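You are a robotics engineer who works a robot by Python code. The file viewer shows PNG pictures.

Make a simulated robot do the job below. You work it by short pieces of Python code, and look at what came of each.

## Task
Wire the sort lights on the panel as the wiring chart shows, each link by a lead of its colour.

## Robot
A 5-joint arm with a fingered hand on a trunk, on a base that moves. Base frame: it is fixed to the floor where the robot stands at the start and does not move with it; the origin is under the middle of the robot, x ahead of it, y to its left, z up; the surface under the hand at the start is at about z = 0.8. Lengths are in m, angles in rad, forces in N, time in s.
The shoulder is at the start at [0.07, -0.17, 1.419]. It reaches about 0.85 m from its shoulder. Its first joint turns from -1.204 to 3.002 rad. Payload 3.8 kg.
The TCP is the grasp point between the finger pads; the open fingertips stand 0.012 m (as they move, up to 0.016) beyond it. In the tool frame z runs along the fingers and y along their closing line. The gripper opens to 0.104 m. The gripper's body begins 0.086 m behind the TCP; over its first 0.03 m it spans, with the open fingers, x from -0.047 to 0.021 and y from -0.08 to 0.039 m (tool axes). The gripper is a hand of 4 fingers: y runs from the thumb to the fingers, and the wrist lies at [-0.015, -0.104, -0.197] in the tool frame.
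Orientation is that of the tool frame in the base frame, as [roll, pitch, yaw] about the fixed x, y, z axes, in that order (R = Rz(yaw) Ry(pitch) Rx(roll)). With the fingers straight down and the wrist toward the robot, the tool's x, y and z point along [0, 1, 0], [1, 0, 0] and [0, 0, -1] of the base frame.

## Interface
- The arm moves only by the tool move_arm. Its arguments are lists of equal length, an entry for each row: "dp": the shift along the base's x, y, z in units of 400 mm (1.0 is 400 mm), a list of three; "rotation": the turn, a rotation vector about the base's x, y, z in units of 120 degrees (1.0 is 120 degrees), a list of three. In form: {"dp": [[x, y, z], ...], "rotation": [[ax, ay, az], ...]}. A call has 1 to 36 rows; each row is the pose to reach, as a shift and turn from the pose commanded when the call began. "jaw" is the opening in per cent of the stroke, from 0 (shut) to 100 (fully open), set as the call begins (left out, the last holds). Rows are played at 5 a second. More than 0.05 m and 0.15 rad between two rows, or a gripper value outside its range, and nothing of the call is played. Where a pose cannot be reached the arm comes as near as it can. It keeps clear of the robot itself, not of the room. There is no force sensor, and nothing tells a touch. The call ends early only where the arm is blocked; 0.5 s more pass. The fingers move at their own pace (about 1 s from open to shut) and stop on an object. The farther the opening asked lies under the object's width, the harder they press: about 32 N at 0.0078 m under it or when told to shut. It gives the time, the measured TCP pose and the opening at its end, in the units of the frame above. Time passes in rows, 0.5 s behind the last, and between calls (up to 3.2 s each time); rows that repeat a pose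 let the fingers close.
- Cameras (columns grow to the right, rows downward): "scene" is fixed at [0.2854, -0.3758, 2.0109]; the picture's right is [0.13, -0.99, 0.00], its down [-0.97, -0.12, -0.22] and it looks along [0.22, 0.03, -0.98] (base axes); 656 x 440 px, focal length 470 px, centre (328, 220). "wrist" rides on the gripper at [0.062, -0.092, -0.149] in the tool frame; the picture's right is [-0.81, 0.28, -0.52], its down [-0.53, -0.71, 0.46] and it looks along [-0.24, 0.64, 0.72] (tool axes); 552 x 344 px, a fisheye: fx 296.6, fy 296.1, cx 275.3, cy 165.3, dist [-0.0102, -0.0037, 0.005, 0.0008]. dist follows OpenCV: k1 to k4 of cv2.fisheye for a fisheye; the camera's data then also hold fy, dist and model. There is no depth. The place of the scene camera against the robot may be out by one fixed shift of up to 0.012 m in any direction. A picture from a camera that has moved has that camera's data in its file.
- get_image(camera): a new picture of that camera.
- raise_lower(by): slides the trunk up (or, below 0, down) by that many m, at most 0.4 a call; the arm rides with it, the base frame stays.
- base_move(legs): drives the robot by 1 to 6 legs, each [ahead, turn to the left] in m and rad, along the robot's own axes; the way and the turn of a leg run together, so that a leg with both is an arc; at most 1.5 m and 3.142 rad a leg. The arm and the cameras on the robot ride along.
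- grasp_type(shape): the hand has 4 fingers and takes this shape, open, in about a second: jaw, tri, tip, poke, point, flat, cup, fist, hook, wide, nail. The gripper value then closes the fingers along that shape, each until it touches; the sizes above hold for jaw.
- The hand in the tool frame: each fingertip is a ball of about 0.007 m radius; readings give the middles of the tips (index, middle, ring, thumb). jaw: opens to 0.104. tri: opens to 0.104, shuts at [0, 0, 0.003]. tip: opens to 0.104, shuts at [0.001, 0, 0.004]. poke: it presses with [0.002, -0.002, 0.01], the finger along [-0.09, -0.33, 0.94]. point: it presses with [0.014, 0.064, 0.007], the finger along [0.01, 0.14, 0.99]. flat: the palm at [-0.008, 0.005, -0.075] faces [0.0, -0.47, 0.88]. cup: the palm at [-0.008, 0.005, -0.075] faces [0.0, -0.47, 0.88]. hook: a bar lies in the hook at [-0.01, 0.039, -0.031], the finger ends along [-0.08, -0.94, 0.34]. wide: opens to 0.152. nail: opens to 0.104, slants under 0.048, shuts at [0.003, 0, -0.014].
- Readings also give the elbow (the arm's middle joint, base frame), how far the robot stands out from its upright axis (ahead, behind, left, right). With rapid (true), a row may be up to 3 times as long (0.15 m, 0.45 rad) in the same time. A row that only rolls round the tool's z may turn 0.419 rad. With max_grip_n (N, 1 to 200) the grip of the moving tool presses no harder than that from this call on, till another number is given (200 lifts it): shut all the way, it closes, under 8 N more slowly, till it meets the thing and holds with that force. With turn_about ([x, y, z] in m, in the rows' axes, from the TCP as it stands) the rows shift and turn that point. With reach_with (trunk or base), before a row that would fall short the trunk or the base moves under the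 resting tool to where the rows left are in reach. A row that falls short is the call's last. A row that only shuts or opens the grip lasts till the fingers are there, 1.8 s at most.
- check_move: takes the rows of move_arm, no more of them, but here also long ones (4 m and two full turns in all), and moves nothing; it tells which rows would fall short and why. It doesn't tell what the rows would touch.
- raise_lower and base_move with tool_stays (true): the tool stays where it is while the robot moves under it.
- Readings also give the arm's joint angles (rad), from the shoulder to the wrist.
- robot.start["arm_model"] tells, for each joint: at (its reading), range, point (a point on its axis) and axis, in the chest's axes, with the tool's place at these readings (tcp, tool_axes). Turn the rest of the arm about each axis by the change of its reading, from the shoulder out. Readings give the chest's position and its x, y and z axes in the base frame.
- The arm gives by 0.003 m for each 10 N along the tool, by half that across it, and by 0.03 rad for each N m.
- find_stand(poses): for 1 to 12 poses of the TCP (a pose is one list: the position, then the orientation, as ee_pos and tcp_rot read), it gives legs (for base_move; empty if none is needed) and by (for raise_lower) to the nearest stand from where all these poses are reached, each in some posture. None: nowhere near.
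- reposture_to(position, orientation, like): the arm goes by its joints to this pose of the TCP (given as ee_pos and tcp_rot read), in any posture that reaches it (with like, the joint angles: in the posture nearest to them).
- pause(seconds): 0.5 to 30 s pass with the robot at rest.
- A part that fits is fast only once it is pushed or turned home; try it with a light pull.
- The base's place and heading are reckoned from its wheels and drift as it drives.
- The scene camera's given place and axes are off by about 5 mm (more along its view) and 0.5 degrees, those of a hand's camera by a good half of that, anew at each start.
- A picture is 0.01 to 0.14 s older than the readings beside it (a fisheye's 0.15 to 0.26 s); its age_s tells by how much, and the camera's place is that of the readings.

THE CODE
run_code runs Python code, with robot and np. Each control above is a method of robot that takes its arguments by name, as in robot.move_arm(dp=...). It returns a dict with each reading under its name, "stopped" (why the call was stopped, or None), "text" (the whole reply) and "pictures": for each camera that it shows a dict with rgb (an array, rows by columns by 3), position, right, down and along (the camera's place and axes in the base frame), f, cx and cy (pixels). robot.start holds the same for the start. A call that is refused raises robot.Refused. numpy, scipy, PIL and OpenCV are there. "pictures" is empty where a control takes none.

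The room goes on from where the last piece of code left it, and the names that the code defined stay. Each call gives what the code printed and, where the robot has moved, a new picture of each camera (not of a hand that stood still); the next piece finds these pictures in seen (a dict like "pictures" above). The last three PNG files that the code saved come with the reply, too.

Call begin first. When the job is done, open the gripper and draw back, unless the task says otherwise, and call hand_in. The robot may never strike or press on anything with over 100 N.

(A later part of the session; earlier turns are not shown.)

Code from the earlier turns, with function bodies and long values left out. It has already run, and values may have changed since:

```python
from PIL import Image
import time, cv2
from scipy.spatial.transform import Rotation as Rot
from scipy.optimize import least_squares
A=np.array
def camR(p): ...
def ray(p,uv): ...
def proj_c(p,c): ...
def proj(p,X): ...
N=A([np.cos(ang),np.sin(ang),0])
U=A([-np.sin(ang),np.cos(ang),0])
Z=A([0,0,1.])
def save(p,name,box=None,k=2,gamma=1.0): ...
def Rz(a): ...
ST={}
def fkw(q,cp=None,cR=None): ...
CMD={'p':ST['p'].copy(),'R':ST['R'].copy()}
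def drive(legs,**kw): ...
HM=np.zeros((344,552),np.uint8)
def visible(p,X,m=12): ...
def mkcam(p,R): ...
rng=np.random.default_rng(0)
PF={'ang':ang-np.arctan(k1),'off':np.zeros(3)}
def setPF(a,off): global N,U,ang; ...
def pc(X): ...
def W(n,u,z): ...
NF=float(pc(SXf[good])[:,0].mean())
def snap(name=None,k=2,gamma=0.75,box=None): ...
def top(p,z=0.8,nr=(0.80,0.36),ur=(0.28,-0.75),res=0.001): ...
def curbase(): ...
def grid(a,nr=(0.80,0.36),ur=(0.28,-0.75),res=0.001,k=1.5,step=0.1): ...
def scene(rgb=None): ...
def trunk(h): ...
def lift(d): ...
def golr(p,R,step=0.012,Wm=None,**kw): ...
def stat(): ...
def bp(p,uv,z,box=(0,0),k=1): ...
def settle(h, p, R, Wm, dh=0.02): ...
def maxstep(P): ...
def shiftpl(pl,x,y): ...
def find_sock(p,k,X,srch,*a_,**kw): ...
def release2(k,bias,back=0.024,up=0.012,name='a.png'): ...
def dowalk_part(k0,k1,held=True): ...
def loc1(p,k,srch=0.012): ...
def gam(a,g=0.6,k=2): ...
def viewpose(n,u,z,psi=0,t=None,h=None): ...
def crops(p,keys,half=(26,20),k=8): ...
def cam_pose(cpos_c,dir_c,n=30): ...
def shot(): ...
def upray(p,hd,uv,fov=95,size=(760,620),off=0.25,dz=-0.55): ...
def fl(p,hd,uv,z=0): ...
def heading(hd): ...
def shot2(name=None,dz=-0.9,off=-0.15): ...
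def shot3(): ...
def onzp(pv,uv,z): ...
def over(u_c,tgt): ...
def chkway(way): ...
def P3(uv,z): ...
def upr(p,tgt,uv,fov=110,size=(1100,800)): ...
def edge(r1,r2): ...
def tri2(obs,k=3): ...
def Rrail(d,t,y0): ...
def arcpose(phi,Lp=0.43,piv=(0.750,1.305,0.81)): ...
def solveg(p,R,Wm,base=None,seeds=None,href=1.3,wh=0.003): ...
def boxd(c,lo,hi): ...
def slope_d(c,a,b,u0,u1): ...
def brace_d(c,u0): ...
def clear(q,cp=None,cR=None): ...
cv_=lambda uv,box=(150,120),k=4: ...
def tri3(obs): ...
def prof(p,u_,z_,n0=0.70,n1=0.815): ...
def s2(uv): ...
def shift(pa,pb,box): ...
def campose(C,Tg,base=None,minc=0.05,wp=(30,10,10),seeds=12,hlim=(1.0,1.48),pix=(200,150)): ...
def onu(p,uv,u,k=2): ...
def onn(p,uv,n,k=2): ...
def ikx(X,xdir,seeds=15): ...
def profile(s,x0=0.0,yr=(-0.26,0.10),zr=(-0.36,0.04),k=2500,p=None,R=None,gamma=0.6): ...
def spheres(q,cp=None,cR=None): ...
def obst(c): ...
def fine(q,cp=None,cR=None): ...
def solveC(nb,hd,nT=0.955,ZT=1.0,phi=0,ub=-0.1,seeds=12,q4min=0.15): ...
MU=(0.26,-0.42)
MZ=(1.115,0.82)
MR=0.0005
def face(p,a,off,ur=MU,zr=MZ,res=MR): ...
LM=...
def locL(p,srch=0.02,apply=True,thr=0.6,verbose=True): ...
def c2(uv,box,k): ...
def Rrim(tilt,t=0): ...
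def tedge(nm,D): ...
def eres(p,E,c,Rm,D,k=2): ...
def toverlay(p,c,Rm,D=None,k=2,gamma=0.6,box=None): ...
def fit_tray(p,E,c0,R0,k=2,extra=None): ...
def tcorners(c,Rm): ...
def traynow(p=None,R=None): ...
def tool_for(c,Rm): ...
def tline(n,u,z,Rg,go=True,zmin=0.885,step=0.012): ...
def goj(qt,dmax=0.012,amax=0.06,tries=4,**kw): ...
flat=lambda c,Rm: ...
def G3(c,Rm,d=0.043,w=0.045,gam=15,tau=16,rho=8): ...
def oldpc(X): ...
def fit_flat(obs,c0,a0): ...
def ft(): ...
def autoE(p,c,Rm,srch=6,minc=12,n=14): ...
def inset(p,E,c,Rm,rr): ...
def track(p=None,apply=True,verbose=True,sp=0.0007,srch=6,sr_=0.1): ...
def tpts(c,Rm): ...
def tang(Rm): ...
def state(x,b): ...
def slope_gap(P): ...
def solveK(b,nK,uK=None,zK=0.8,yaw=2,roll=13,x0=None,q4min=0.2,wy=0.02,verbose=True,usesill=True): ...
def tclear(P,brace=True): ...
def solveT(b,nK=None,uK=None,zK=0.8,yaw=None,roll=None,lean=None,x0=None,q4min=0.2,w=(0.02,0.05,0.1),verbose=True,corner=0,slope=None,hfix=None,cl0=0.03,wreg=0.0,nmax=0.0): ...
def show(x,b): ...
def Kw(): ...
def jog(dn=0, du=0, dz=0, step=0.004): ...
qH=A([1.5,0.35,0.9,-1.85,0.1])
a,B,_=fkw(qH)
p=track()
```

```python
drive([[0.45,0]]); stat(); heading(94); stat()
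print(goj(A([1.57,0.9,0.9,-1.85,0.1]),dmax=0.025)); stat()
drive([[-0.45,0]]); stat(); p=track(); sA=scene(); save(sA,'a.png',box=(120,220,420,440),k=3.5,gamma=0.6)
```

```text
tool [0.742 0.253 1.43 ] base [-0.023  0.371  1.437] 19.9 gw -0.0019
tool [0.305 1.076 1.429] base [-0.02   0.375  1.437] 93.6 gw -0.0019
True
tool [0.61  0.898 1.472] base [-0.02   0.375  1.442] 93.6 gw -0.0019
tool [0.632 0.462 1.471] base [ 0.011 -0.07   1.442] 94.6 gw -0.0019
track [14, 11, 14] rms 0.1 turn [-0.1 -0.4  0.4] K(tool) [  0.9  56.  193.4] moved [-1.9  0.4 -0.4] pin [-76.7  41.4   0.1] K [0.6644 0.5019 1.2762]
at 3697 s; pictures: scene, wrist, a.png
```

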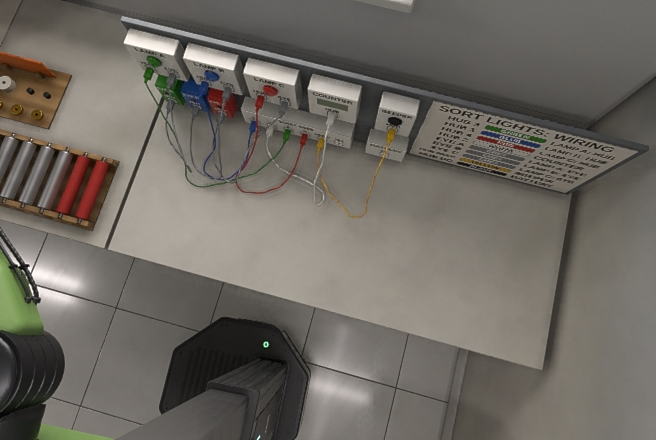

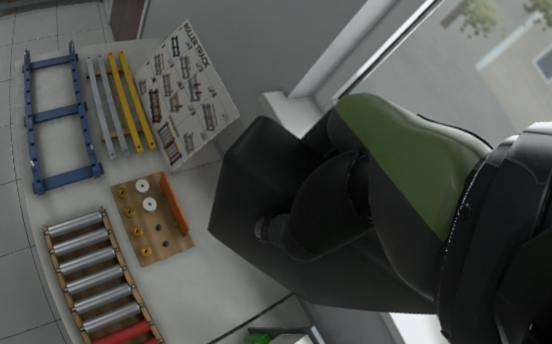

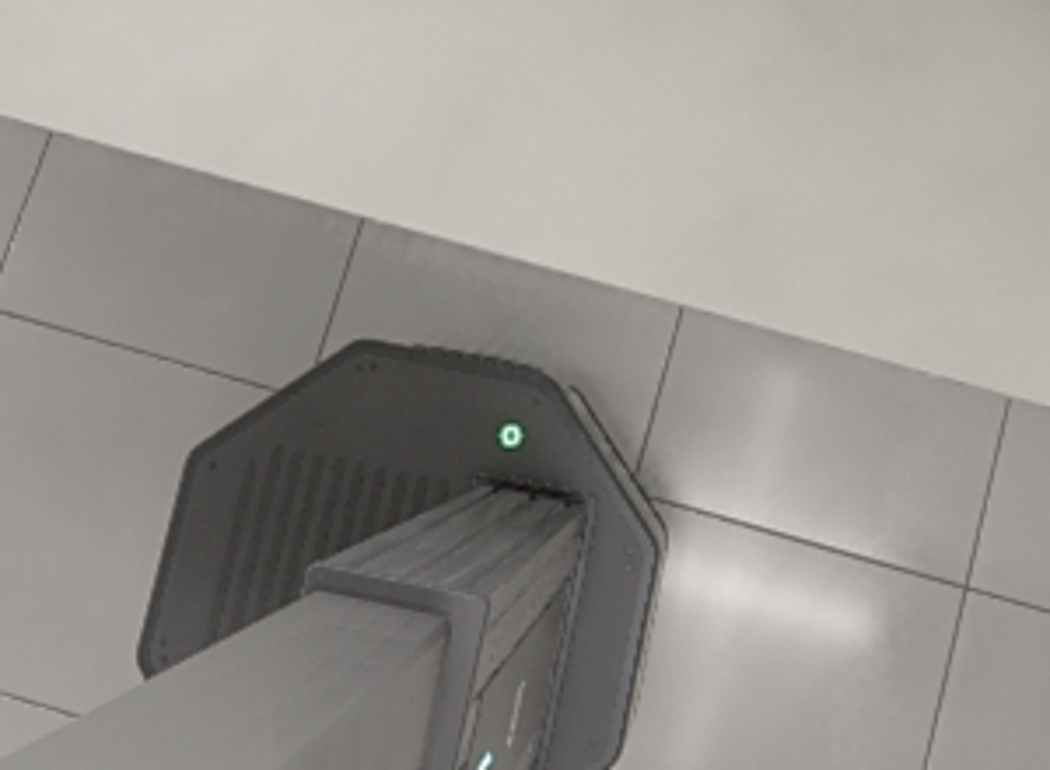

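```python
for uv in [(420,346),(470,353),(528,367)]: print('wheel',[np.round(bp(sA,uv,z,box=(120,220),k=3.5),3).tolist() for z in (0.09,0.17)])
for uv in [(358,340),(540,374),(192,452)]: print('body',[np.round(bp(sA,uv,z,box=(120,220),k=3.5),3).tolist() for z in (0.25,0.3)])
print('edge',bp(sA,(360,218),0.8,box=(120,220),k=3.5),bp(sA,(1008,398),0.8,box=(120,220),k=3.5))
print([l for l in ST['r']['text'].split('\n') if 'stands' in l])
# look pose: tray upright in front of the panel
best=None; b=curbase(); LX=A([W(NF,MU[0]-cx*MR,MZ[0]-cy*MR) for cx,cy,_,_ in LM])
for i in range(4000):
    q=A([rng.uniform(0.6,1.9),rng.uniform(0.2,1.2),rng.uniform(0.4,1.6),rng.uniform(-1.9,-0.8),rng.uniform(-0.4,1.6)]); h=rng.uniform(1.1,1.44)
    cp,cR,a,B,pts,c,Rm=state(np.r_[q,h],b)
    if Rm[2,0]>-0.93: continue
    C=pc(tcorners(c,Rm))
    if C[:,2].min()<0.95 or C[:,0].max()>0.62: continue
    cm=mkcam(a,B); d=LX-cm['position']; dist=np.linalg.norm(d,axis=1); w=(visible(cm,LX,m=25)*np.clip(d@N/dist,0,1)*(0.35/dist)**2).sum()
    if best is None or w>best[0]: best=(w,q,h,np.round(pc(a)[0],2),np.round(tang(Rm)))
print(best)
```

```text
wheel [[0.259, 0.006, 0.09], [0.261, -0.008, 0.17]]
wheel [[0.266, -0.051, 0.09], [0.268, -0.063, 0.17]]
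wheel [[0.268, -0.119, 0.09], [0.27, -0.129, 0.17]]
body [[0.253, 0.042, 0.25], [0.255, 0.031, 0.3]]
body [[0.269, -0.152, 0.25], [0.27, -0.158, 0.3]]
body [[0.101, 0.173, 0.25], [0.107, 0.159, 0.3]]
edge [ 0.358  -0.0531  0.8   ] [ 0.3544 -0.54    0.8   ]
['stands out: [0.524, 0.272, 0.309, 0.72]']
(np.float64(1.3150606540570422), array([ 1.3224,  0.6532,  0.6733, -1.8831,  1.4997]), 1.339627130898911, array([0.51, 0.57, 1.19]), array([ 34.,   5., -13.]))
at 3697 s; pictures: none, as the robot has not moved
```

```python
heading(99); drive([[-0.38,0]]); stat(); heading(90); stat(); sA=scene()
def basetop(s,z=0.28,name='a.png'):
    c=pc(ST['cp'])[0]; nr=(0.45,-0.05); ur=(c[1]+0.35,c[1]-0.45); im=grid(top(s,z=z,nr=nr,ur=ur),nr=nr,ur=ur,k=1.3)
    o=A([[0.272,0.113],[0.113,0.272],[-0.113,0.272],[-0.272,0.113],[-0.272,-0.113],[-0.113,-0.272],[0.113,-0.272],[0.272,-0.113]]); b=curbase()
    P=pc(np.c_[o,np.zeros(8)]@Rz(b[2]).T+A([b[0],b[1],0])); cv2.polylines(im,[np.int32(np.c_[(ur[0]-P[:,1])*1300,(nr[0]-P[:,0])*1300])],True,(255,0,0),1); y=int((nr[0]-0.385)*1300); cv2.line(im,(0,y),(im.shape[1],y),(255,255,0),1)
    Image.fromarray(im).save(name)
basetop(sA)
```

```text
tool [0.646 0.145 1.472] base [ 0.073 -0.441  1.441] 99.4 gw -0.0019
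tool [0.736 0.041 1.473] base [ 0.074 -0.445  1.441] 90.1 gw -0.0019
at 3703 s; pictures: scene, wrist, a.png
```

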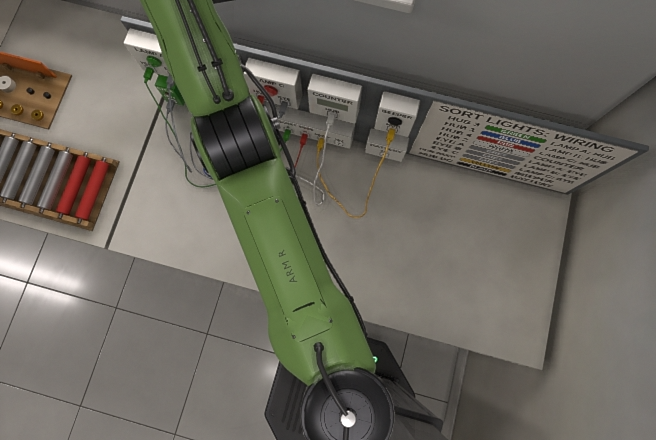

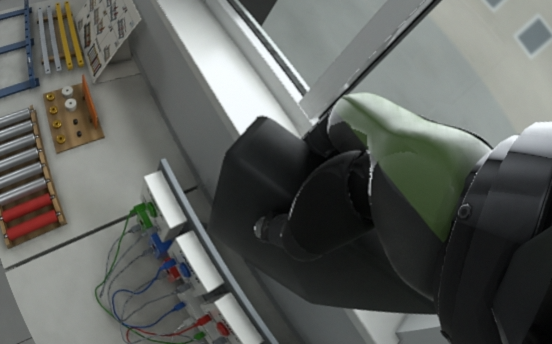

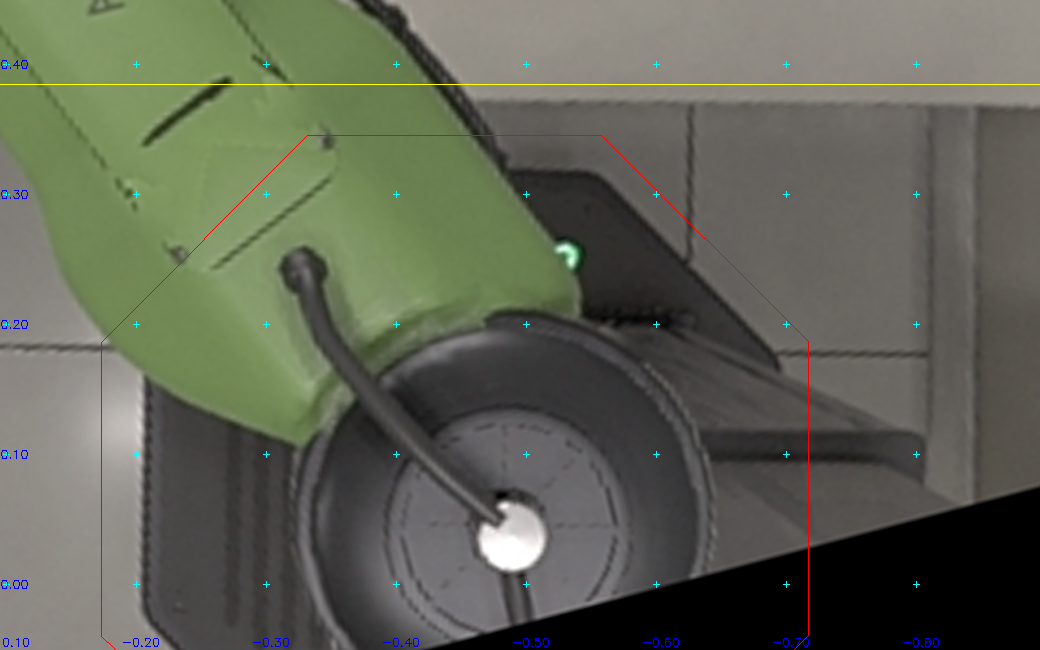

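```python
BU=(0.148,-0.303,-0.755); NB=0.831
def roomlines():
    Ls=[((NB,-0.82,1.123),(NB,0.255,1.123)),((0.82,-0.82,1.123),(0.82,0.255,1.123)),((0.82,0.255,1.123),(0.82,0.255,0.8)),((NB,0.255,1.123),(NB,0.255,0.8)),((NB,-0.82,0.8),(NB,0.255,0.8)),
        ((0.975,-0.335,1.177),(0.975,0.76,1.177)),((0.975,-0.335,1.177),(1.03,-0.335,1.177)),((1.016,-0.82,0.8),(1.016,0.26,0.8)),((0.36,0.265,0.8),(1.016,0.265,0.8)),((0.36,-0.82,0.8),(0.36,0.26,0.8))]
    for u0,u1 in ((0.238,0.128),(0.104,-0.01),(-0.032,-0.145),(-0.174,-0.281),(-0.326,-0.411)): Ls+=[((NF,u0,1.105),(NF,u1,1.105)),((NF,u0,1.105),(0.82,u0,1.105)),((NF,u1,1.105),(0.82,u1,1.105))]
    for u in BU:
        for s in (-0.004,0.004): Ls+=[((0.981,u+s,0.8),(NB,u+s,1.05)),((0.981,u+s,0.8),(NB,u+s,0.8))]
    return Ls
def roomov(p,k=2,gamma=0.6,box=None,tray=True,step=0.01,stretch=False):
    a=p['rgb'].astype(float)
    if stretch:
        r_=a if box is None else a[box[1]:box[3],box[0]:box[2]]; lo,hi=np.percentile(r_,0.5),np.percentile(r_,97); a=np.clip((a-lo)/(hi-lo),0,1)*255
    im=cv2.resize((255*(a/255.)**gamma).astype(np.uint8),None,fx=k,fy=k,interpolation=cv2.INTER_CUBIC)
    for a_,b_ in roomlines():
        a_,b_=W(*a_),W(*b_); X=a_+(b_-a_)*np.linspace(0,1,int(np.linalg.norm(b_-a_)/step)+2)[:,None]; ok=(X-p['position'])@p['along']>0.01
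        for uv in proj(p,X[ok]) if ok.any() else []:
            if np.all(np.abs(uv)<2000): cv2.circle(im,tuple(int(round(v)) for v in (uv+0.5)*k-0.5),1,(255,0,255),-1)
    if tray:
        for X in tcorners(*traynow(p['tp'],p['tR']))[[0,4]]: cv2.drawMarker(im,tuple(int(round(v)) for v in (proj(p,X)[0]+0.5)*k-0.5),(255,255,0),0,7,1)
    return im if box is None else im[box[1]*k:box[3]*k,box[0]*k:box[2]*k]
p=snap(); Image.fromarray(roomov(p,k=4,box=(0,110,320,344))).save('a.png')
```

```text
at 3703 s; pictures: a.png
```

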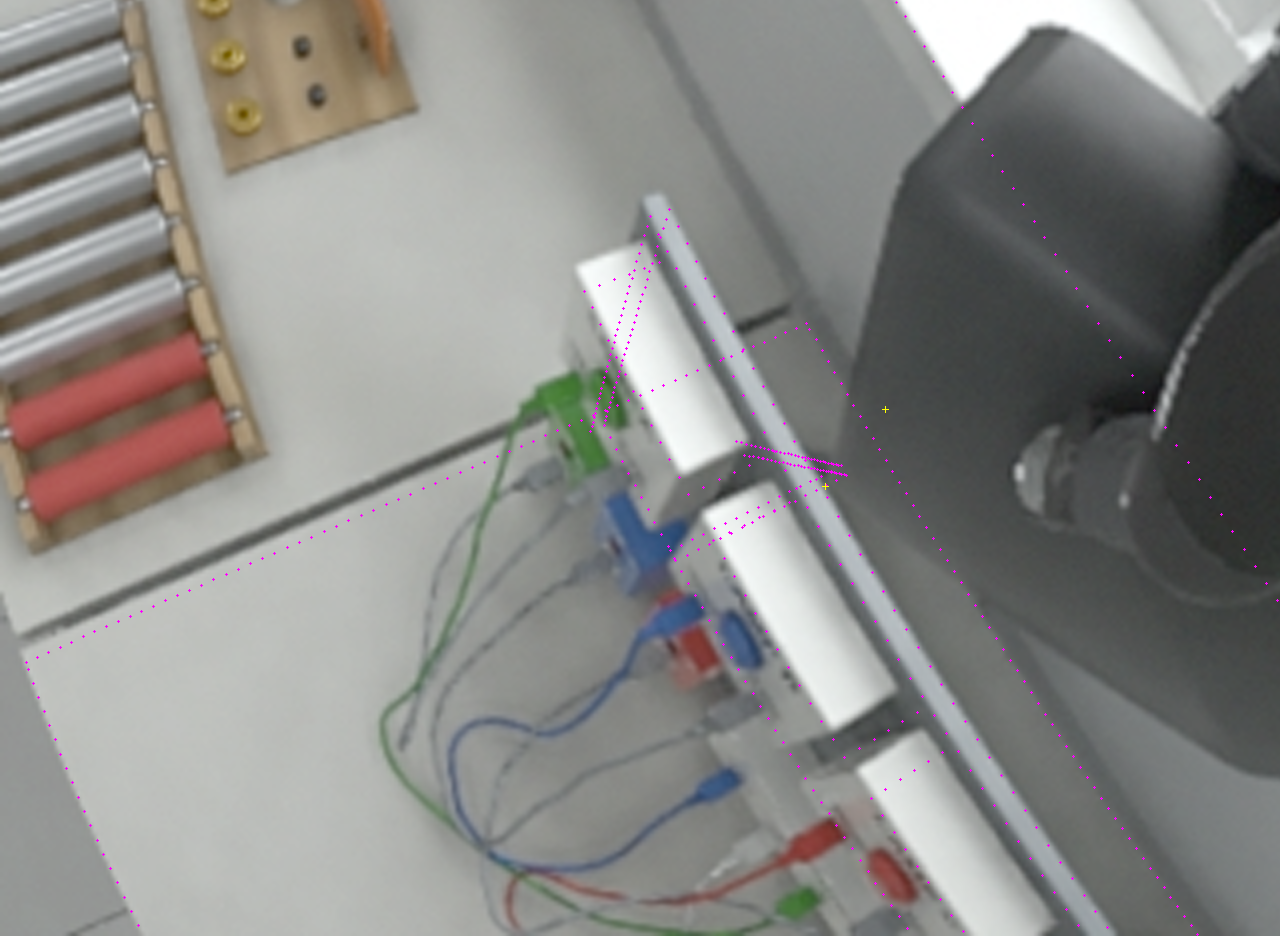

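```python
def locM(p,pts=(),lines=(),box=(0,0),k=1,apply=True,prior=(0.02,0.02,0.02)):
    px_=lambda uv:(A(uv,float)+0.5)/k-0.5+A(box[:2]); ctr=p['position'].copy()
    def ff(x):
        T_=lambda X:ctr+(W(*X)-ctr)@Rz(x[2]).T+x[0]*N+x[1]*U+x[3]*Z; Q=Rot.from_rotvec(x[4:]).as_matrix(); out=[]
        for X,uv in pts: out+=list(proj_c(p,((T_(X)-p['position'])@Q@camR(p))[None])[0]-px_(uv))
        for (a_,b_),uvs in lines:
            nn=np.cross(T_(a_)-p['position'],T_(b_)-p['position']); nn/=np.linalg.norm(nn)
            for uv in uvs: d=Q@np.ravel(ray(p,px_(uv))); out.append(297*nn@d/np.linalg.norm(d))
        return np.r_[A(out)/0.6,x[:3]/A(prior),x[3]/0.001,x[4:]/0.003]
    o=least_squares(ff,np.zeros(7),loss='soft_l1',x_scale=0.001); x=o.x
    print('locM shift',np.round(x[[0,1,3]]*1e3,1),'yaw',round(np.degrees(x[2]),2),'res',np.round(o.fun[:-7]*0.6,1),'sig',np.round(np.sqrt(np.diag(np.linalg.inv(o.jac.T@o.jac)))[:3]*1e3,1))
    if apply: off=ctr+Rz(x[2])@(PF['off']-ctr)+x[0]*N+x[1]*U; off[2]=0; setPF(PF['ang']+x[2],off)
PB=((NB,-0.82,1.123),(NB,0.255,1.123)); PFR=((0.82,-0.82,1.123),(0.82,0.255,1.123))
locM(p,[((NB,0.255,1.123),(662,196)),((NF,0.238,1.105),(577,266)),((NF,0.128,1.105),(682,474)),((NF,0.104,1.105),(704,511)),((NF,-0.01,1.105),(836,728)),((NF,-0.032,1.105),(859,770))],[(PB,[(800,437),(950,685),(1110,930)]),(((0.975,-0.335,1.177),(0.975,0.76,1.177)),[(897,3),(960,102)])],box=(0,110),k=4); stat()
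Image.fromarray(roomov(p,k=4,box=(0,110,320,344))).save('a.png')
```

```text
locM shift [ 3.8 12.8 -0.7] yaw 0.18 res [ 0.  -2.2  0.2  0.4 -0.6 -1.6  0.1  0.6 -0.5  0.4  0.3  0.2  0.6  0.3 -1.4 -0.4 -0.3] sig [2.  2.1 5. ]
tool [0.733 0.028 1.473] base [ 0.069 -0.456  1.441] 89.9 gw -0.0019
at 3703 s; pictures: a.png
```

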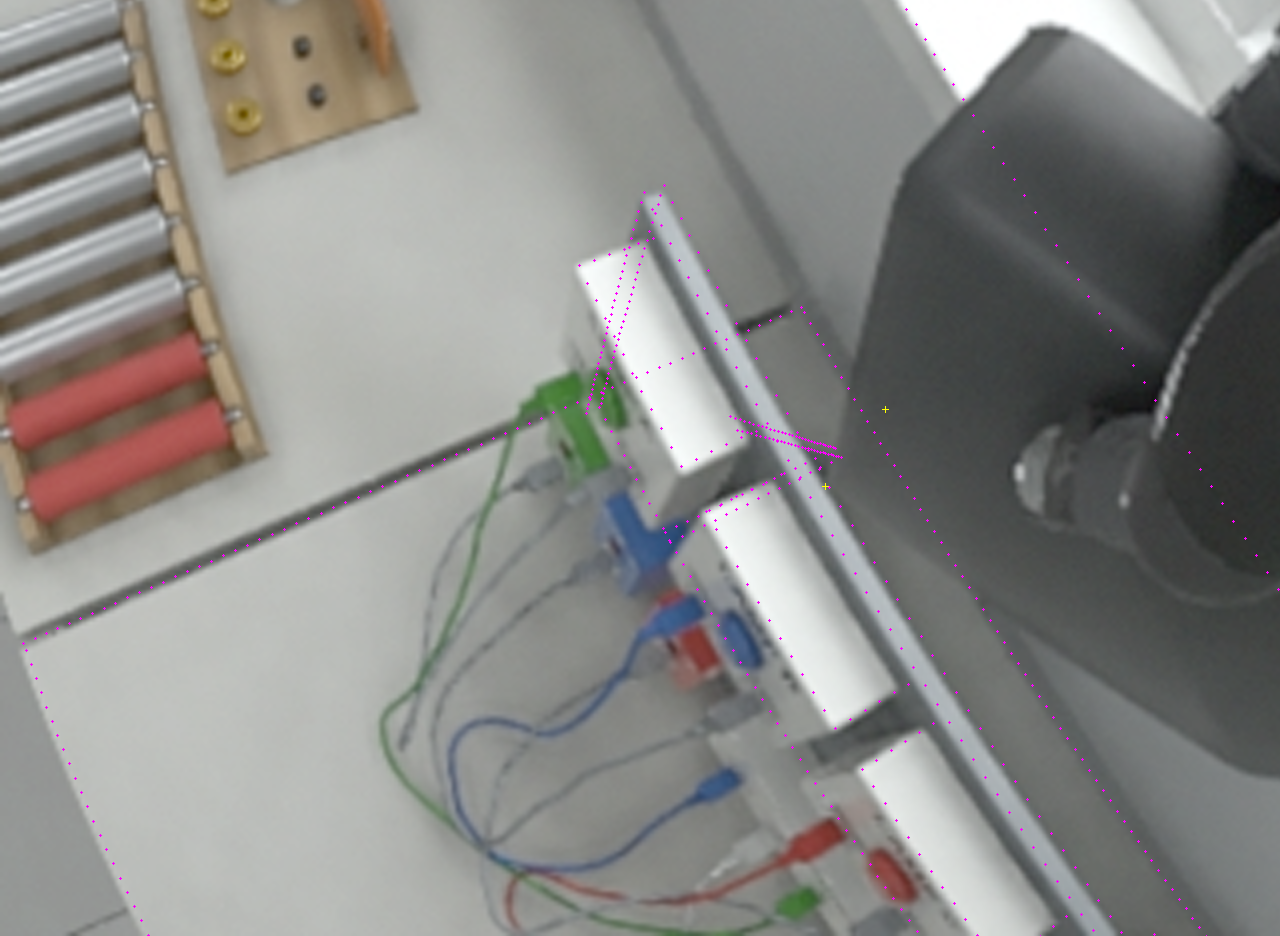

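```python
heading(85); drive([[0.13,0]]); heading(95); drive([[-0.16,0]]); heading(90); stat()
b=curbase()
x1=solveT(b,nK=0.885,uK=-0.38,yaw=10,roll=8,lean=-3,w=(0.05,0.1,0.02))
x2=solveT(b,nK=0.93,uK=-0.38,yaw=20,roll=6,lean=0,w=(0.05,0.1,0.1))
x3=solveT(b,nK=0.975,uK=-0.36,yaw=30,roll=6,lean=2,w=(0.05,0.1,0.1))
x4=solveT(b,nK=0.99,yaw=4,roll=14,slope=0.006)
for x in (x1,):
    for dh in (0.05,0.1,0.15,0.2,0.25,0.3,0.35): show(x+A([0,0,0,0,0,dh]),b)
```

```text
BASE STOP stopped in leg 1: the robot was blocked (the scanner: something stands in the base's way); the commanded pose is now the measured one time_s: 3708.9
ee_pos: [0.8287, 0.0547, 1.4743]
tcp_rot: [-3.116, -0.059, 2.025]
grip_width: 0.0031
shape: jaw
fingertips: [[0.0048, 0.0078, 0.0019], [-0.0108, 0.0059, 0.004], [-0.0283, 0.0033, -0.0011], [0.0013, -0.0053, 0.0018]]
joint angles: [1.574, 0.901, 0.0, 0.871, 0.0, -1.82, 0.096]
elbow: [0.5719, -0.1155, 1.4759]
trunk travel left (down, up): [-0.898, 0.042]
robot x, y, heading: [0.1033, -0.3319, 1.433]
stands out: [0.523, 0.272, 0.309, 0.723]
chest position: [0.1022, -0.3335, 1.4454]
chest axes: [[0.1391, 0.9903, -0.0002], [-0.9903, 0.1391, 0.0007], [0.0007, 0.0001, 1.0]]
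stopped in leg 1: the robot was blocked (the scanner: something stands in the base's way); the commanded pose is now the measured one
BASE STOP stopped in leg 1: the robot was blocked (the scanner: something stands in the base's way); the commanded pose is now the measured one time_s: 3713.8
ee_pos: [0.7391, 0.1636, 1.4755]
tcp_rot: [-3.115, -0.059, 2.22]
grip_width: 0.003
shape: jaw
fingertips: [[0.0048, 0.0078, 0.0019], [-0.0112, 0.0059, 0.0041], [-0.0283, 0.0033, -0.0011], [0.0004, -0.0057, 0.0017]]
joint angles: [1.573, 0.899, 0.0, 0.864, 0.0, -1.812, 0.096]
elbow: [0.5229, -0.0551, 1.4776]
trunk travel left (down, up): [-0.901, 0.039]
robot x, y, heading: [0.105, -0.3577, 1.626]
stands out: [0.525, 0.272, 0.309, 0.724]
chest position: [0.1025, -0.3614, 1.4484]
chest axes: [[-0.0561, 0.9984, -0.0003], [-0.9984, -0.0561, 0.0005], [0.0005, 0.0004, 1.0]]
stopped in leg 1: the robot was blocked (the scanner: something stands in the base's way); the commanded pose is now the measured one
tool [0.74  0.11  1.476] base [ 0.078 -0.381  1.45 ] 90.3 gw -0.0015
[ 1.7   1.76  0.2  -1.45 -0.17  1.18] K [ 0.885 -0.38   0.802] K' [ 0.917 -0.386  0.8  ] yrl [10.  8. -4.] wr [ 0.86  -0.428  1.221] | pan 0.023 mod 0.041 sill 0.073 wall 0.066 br 0.073 | T pan 0.025 br 0.046 wall 0.092 slope -0.092
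[ 1.67  1.76  0.2  -1.35  0.01  1.17] K [ 0.93 -0.38  0.8 ] K' [ 0.96  -0.391  0.801] yrl [21.  6.  1.] wr [ 0.86  -0.427  1.214] | pan 0.025 mod 0.043 sill 0.072 wall 0.048 br 0.075 | T pan 0.039 br 0.056 wall 0.064 slope -0.085
[ 1.56  1.7   0.2  -1.28  0.28  1.15] K [ 0.975 -0.36   0.8  ] K' [ 1.002 -0.377  0.803] yrl [31.  4.  5.] wr [ 0.865 -0.386  1.207] | pan 0.032 mod 0.041 sill 0.044 wall 0.031 br 0.066 | T pan 0.045 br 0.044 wall 0.027 slope -0.075
[ 1.58  1.64  0.22 -1.24 -0.13  1.14] K [ 0.99  -0.353  0.8  ] K' [ 1.021 -0.356  0.806] yrl [ 6. 14. 11.] wr [ 0.868 -0.35   1.205] | pan 0.027 mod 0.036 sill 0.027 wall 0.021 br 0.052 | T pan 0.095 br 0.032 wall 0.008 slope 0.007
[ 1.7   1.76  0.2  -1.45 -0.17  1.23] K [ 0.885 -0.38   0.852] K' [ 0.917 -0.386  0.85 ] yrl [10.  8. -4.] wr [ 0.86  -0.428  1.271] | pan 0.039 mod 0.051 sill 0.05 wall 0.066 br 0.081 | T pan 0.025 br 0.051 wall 0.092 slope -0.066
[ 1.7   1.76  0.2  -1.45 -0.17  1.28] K [ 0.885 -0.38   0.902] K' [ 0.917 -0.386  0.9  ] yrl [10.  8. -4.] wr [ 0.86  -0.428  1.321] | pan 0.04 mod 0.054 sill 0.046 wall 0.066 br 0.091 | T pan 0.025 br 0.057 wall 0.092 slope -0.041
[ 1.7   1.76  0.2  -1.45 -0.17  1.33] K [ 0.885 -0.38   0.952] K' [ 0.917 -0.386  0.95 ] yrl [10.  8. -4.] wr [ 0.86  -0.428  1.371] | pan 0.052 mod 0.07 sill 0.054 wall 0.066 br 0.106 | T pan 0.025 br 0.062 wall 0.092 slope -0.015
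[ 1.7   1.76  0.2  -1.45 -0.17  1.38] K [ 0.885 -0.38   1.002] K' [ 0.917 -0.386  1.   ] yrl [10.  8. -4.] wr [ 0.86  -0.428  1.421] | pan 0.087 mod 0.105 sill 0.069 wall 0.066 br 0.136 | T pan 0.025 br 0.068 wall 0.092 slope 0.011
[ 1.7   1.76  0.2  -1.45 -0.17  1.43] K [ 0.885 -0.38   1.052] K' [ 0.917 -0.386  1.05 ] yrl [10.  8. -4.] wr [ 0.86  -0.428  1.471] | pan 0.131 mod 0.149 sill 0.099 wall 0.066 br 0.175 | T pan 0.025 br 0.074 wall 0.092 slope 0.037
[ 1.7   1.76  0.2  -1.45 -0.17  1.48] K [ 0.885 -0.38   1.102] K' [ 0.917 -0.386  1.1  ] yrl [10.  8. -4.] wr [ 0.86  -0.428  1.521] | pan 0.178 mod 0.195 sill 0.137 wall 0.066 br 0.219 | T pan 0.025 br 0.085 wall 0.092 slope 0.062
[ 1.7   1.76  0.2  -1.45 -0.17  1.53] K [ 0.885 -0.38   1.152] K' [ 0.917 -0.386  1.15 ] yrl [10.  8. -4.] wr [ 0.86  -0.428  1.571] | pan 0.227 mod 0.243 sill 0.18 wall 0.066 br 0.264 | T pan 0.056 br 0.102 wall 0.092 slope 0.088
at 3715 s; pictures: scene, wrist
```

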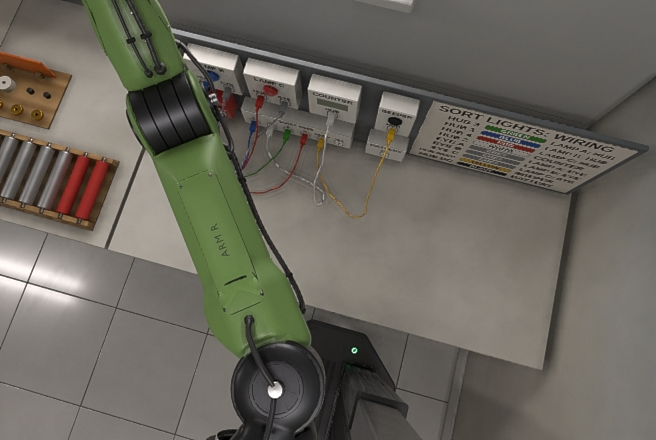

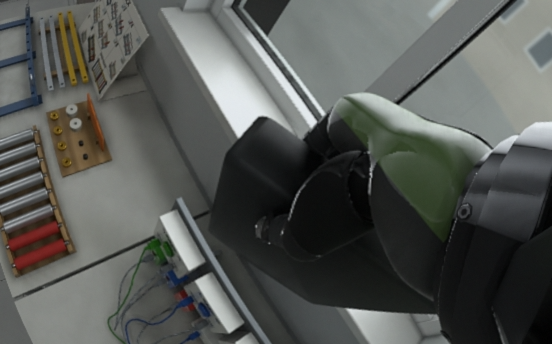

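```python
heading(86.5); r=drive([[-0.075,0]]); heading(90.5); stat(); b=curbase()
p=track()
x1=solveT(b,nK=0.885,uK=-0.385,yaw=10,roll=8,lean=-3,w=(0.05,0.1,0.02))
qO=A([x1[0],x1[1],0.55,x1[3]-0.35,x1[4]]); show(np.r_[qO,ST['cp'][2]],b)
def pathchk(qa,qb,h=None,n=12):
    h=ST['cp'][2] if h is None else h; b=curbase(); m={}
    for s in np.linspace(0,1,n):
        x=np.r_[qa+(qb-qa)*s,h]; cp,cR,a,B,pts,c,Rm=state(x,b); P=tpts(c,Rm); d=dict(fine(x[:5],cp,cR)); ob=obst(P); d.update({'T'+k:float(v.min()) for k,v in ob.items()}); d['Tz']=P[:,2].min()-0.8; d.pop('Tbench')
        for k,v in d.items(): m[k]=min(m.get(k,9),v)
    return {k:round(float(v),3) for k,v in m.items() if v<0.08}
print(pathchk(ST['q'],qO))
```

```text
tool [0.736 0.041 1.478] base [ 0.073 -0.454  1.452] 90.5 gw -0.0015
track [10, 8, 14] rms 0.17 turn [ 0.2  0.  -0.3] K(tool) [  0.8  55.4 193.7] moved [-0.  -0.6  0.3] pin [-77.   41.8  -0.1] K [0.7702 0.0798 1.2832]
[ 1.67  1.65  0.2  -1.46 -0.05  1.17] K [ 0.885 -0.385  0.802] K' [ 0.917 -0.391  0.8  ] yrl [10.  8. -4.] wr [ 0.863 -0.434  1.222] | pan 0.025 mod 0.044 sill 0.076 wall 0.064 br 0.076 | T pan 0.026 br 0.052 wall 0.090 slope -0.092
[ 1.67  1.65  0.55 -1.81 -0.05  1.45] K [ 0.859 -0.392  1.18 ] K' [ 0.89  -0.398  1.177] yrl [10.  8. -4.] wr [ 0.836 -0.441  1.599] | pan 0.25 mod 0.266 sill 0.216 wall 0.09 br 0.291 | T pan 0.062 br 0.117 wall 0.116 slope 0.080
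{'Tpanel': 0.062, 'Tmods': 0.08, 'Tsill': 0.071}
at 3720 s; pictures: scene, wrist
```

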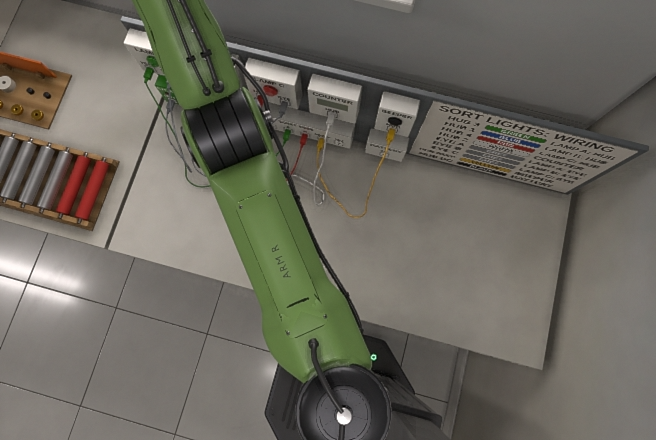

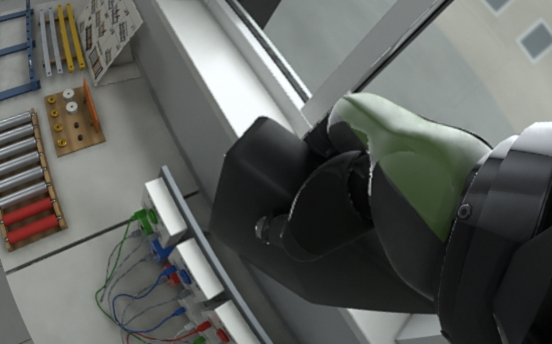

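```python
qO=A([x1[0],x1[1],0.58,x1[3]-0.38+0.10,x1[4]]); print(pathchk(ST['q'],qO)); print(goj(qO,dmax=0.02)); show(np.r_[ST['q'],ST['cp'][2]],curbase())
p=snap(); Image.fromarray(roomov(p,k=3,box=(60,60,460,344))).save('a.png')
```

```text
{'wall': 0.079, 'Tsill': 0.049}
True
[ 1.67  1.66  0.58 -1.74 -0.06  1.45] K [ 0.896 -0.397  1.192] K' [ 0.927 -0.403  1.192] yrl [10.  8.  1.] wr [ 0.833 -0.443  1.607] | pan 0.264 mod 0.28 sill 0.226 wall 0.08 br 0.305 | T pan 0.092 br 0.142 wall 0.102 slope 0.114
at 3726 s; pictures: scene, wrist, a.png
```

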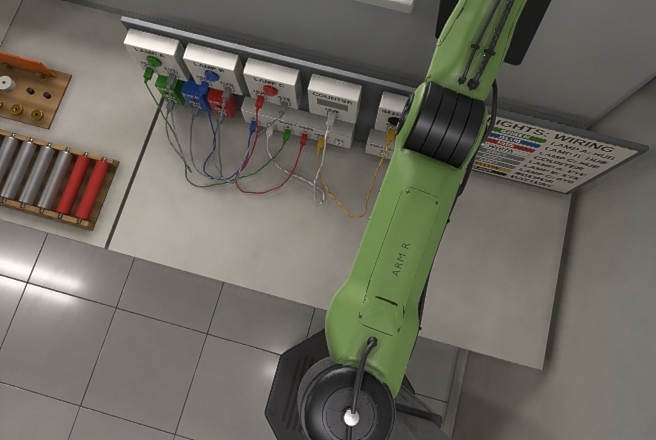

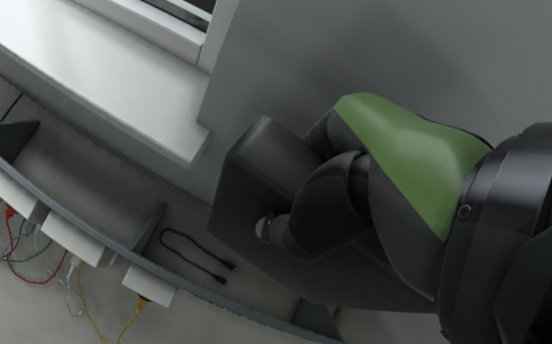

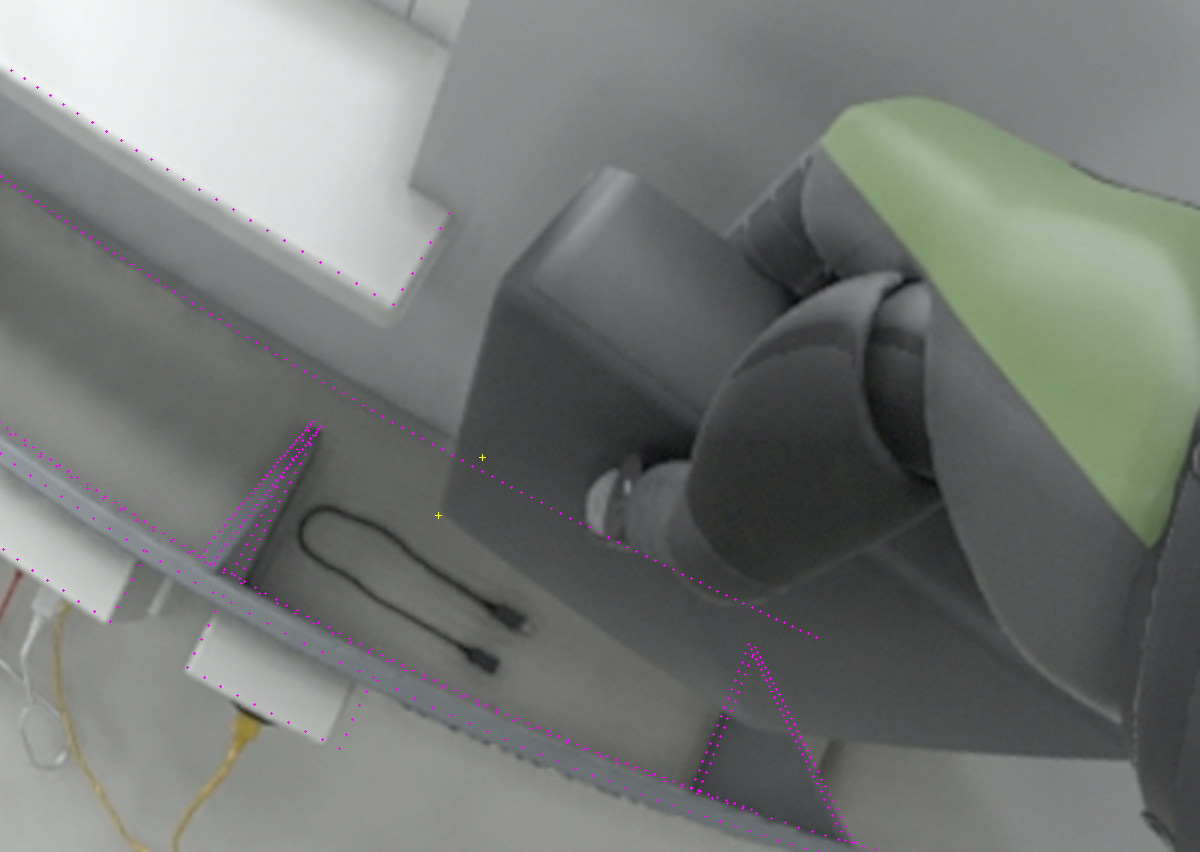

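```python
def backview(p,ur=(-0.22,-0.62),nr=(1.04,0.82),k=3,z=0.802,mark=True,step=0.02,lohi=None):
    a=top(p,z=z,nr=nr,ur=ur).astype(float); lo,hi=(np.percentile(a,0.5),np.percentile(a,85)) if lohi is None else lohi; a=(255*np.clip((a-lo)/(hi-lo)*0.85,0,1)**0.8).astype(np.uint8)
    a=cv2.resize(a,None,fx=k,fy=k,interpolation=cv2.INTER_CUBIC); pxy=lambda n,u:(int((ur[0]-u)*1000*k+k/2),int((nr[0]-n)*1000*k+k/2))
    for u in np.arange(np.floor(ur[0]/step+1e-6)*step,ur[1],-step):
        cv2.putText(a,'%d'%round(u*100),(pxy(0,u)[0]-12,a.shape[0]-4),0,0.4,(0,255,255),1)
        for n in np.arange(np.floor(nr[0]/step+1e-6)*step,nr[1],-step): cv2.circle(a,pxy(n,u),1,(0,160,255),-1)
    for n in np.arange(np.floor(nr[0]/step+1e-6)*step,nr[1],-step): cv2.putText(a,'%d'%round(n*100),(0,pxy(n,0)[1]+4),0,0.4,(0,255,255),1)
    if mark:
        C=pc(tcorners(*traynow(p['tp'],p['tR']))); cv2.polylines(a,[np.int32([pxy(*C[i,:2]) for i in (0,4,5,1)])],True,(255,255,0),1)
    return a
Image.fromarray(backview(p)).save('a.png')
```

```text
at 3726 s; pictures: a.png
```

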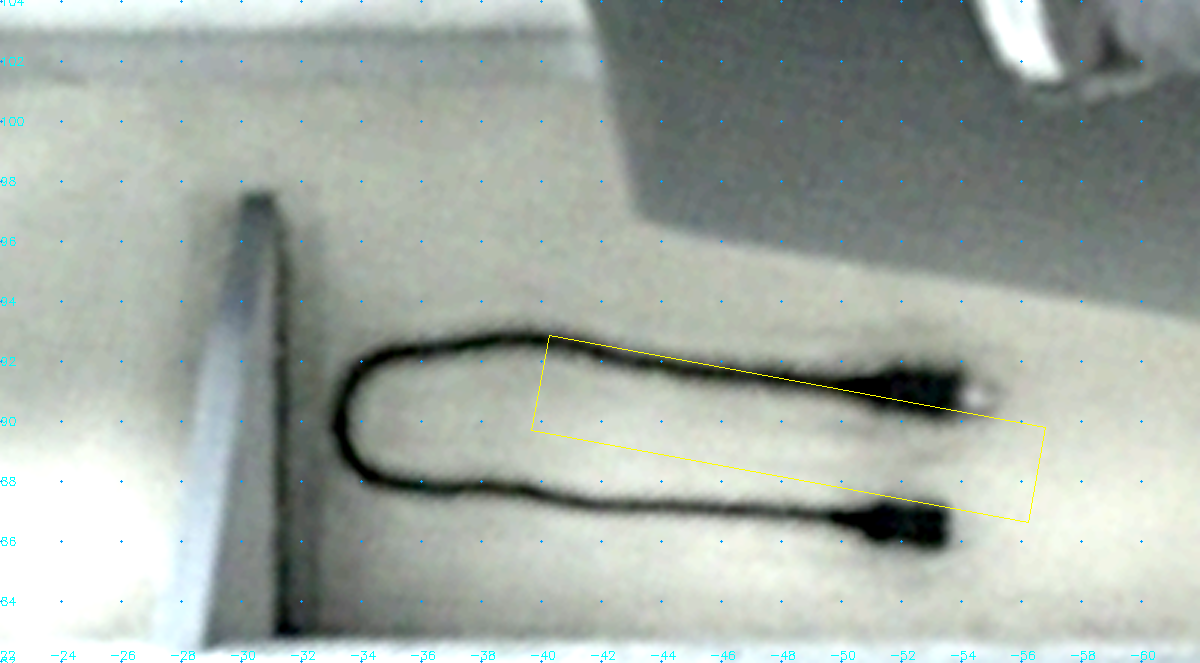

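```python
def xnow(): return np.r_[ST['q'],ST['cp'][2]]
def shownow():
    c,Rm=traynow(); C=pc(tcorners(c,Rm)); f_=fine(ST['q']); P=tpts(c,Rm); t_=tclear(P); a,B,pts=fkw(ST['q'])
    print(np.round(xnow(),2),'K',np.round(C[0],4),"K'",np.round(C[4],3),'yrl',np.round(tang(Rm)),'| pan',f_['panel'],'mod',f_['mods'],'sill',f_['sill'],'wall',f_['wall'],'br',f_['brace'],'| T pan %.3f br %.3f wall %.3f slope %.3f'%(t_['panel'],t_['brace'],t_['wall'],slope_gap(P).min()),'fk err',np.round((a-ST['p'])*1e3,1))
BU=(0.146,-0.306,-0.757)
b=curbase(); x1=solveT(b,nK=0.889,uK=-0.375,yaw=4,roll=10,lean=-3,w=(0.05,0.1,0.02),q4min=0.28)
trunk(1.48); print(pathchk(ST['q'],x1[:5])); print(goj(x1[:5],dmax=0.012)); shownow()
```

```text
[ 1.65  1.62  0.28 -1.53 -0.13  1.14] K [ 0.889 -0.375  0.801] K' [ 0.921 -0.377  0.8  ] yrl [ 4. 10. -3.] wr [ 0.862 -0.411  1.222] | pan 0.025 mod 0.043 sill 0.06 wall 0.063 br 0.063 | T pan 0.047 br 0.033 wall 0.094 slope -0.078
{'wall': 0.061, 'Tpanel': 0.059, 'Tmods': 0.075, 'Tsill': 0.056}
True
[ 1.65  1.62  0.27 -1.51 -0.13  1.48] K [ 0.8897 -0.3767  1.1327] K' [ 0.922 -0.379  1.131] yrl [ 4. 10. -3.] | pan 0.21 mod 0.226 sill 0.158 wall 0.062 br 0.244 | T pan 0.057 br 0.095 wall 0.093 slope 0.093 fk err [-0.1  1.3  0.4]
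at 3729 s; pictures: scene, wrist
```

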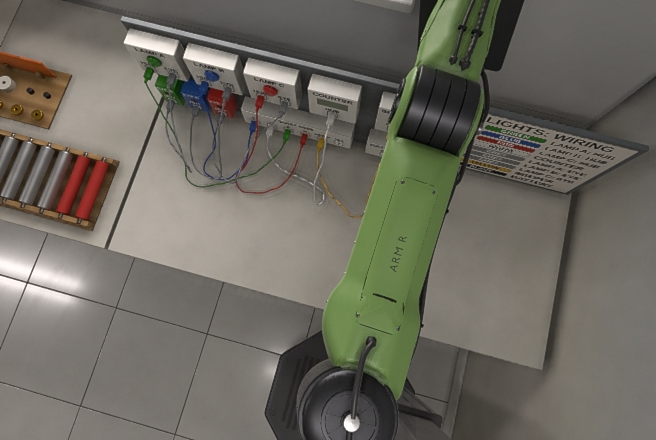

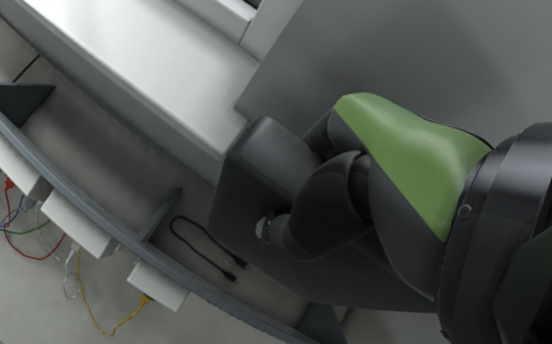

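```python
lift(-0.12); pa=snap(); lift(-0.10); pb=track(); shownow()
Image.fromarray(roomov(pb,k=3,box=(0,60,460,344),stretch=True,gamma=0.7)).save('a.png'); Image.fromarray(backview(pb)).save('b.png')
```

```text
track [11, 12, 13] rms 0.16 turn [-0.2  0.8 -0.5] K(tool) [  3.9  56.4 193.4] moved [ 3.1  1.  -0.4] pin [-76.9  41.9  -0.4] K [ 0.8909 -0.3733  0.9129]
[ 1.65  1.62  0.28 -1.52 -0.13  1.26] K [ 0.8909 -0.3733  0.9129] K' [ 0.923 -0.375  0.912] yrl [ 4.  9. -2.] | pan 0.046 mod 0.061 sill 0.028 wall 0.062 br 0.087 | T pan 0.049 br 0.049 wall 0.093 slope -0.019 fk err [ 0.4 -0.4  2.7]
at 3733 s; pictures: scene, wrist, a.png, b.png
```

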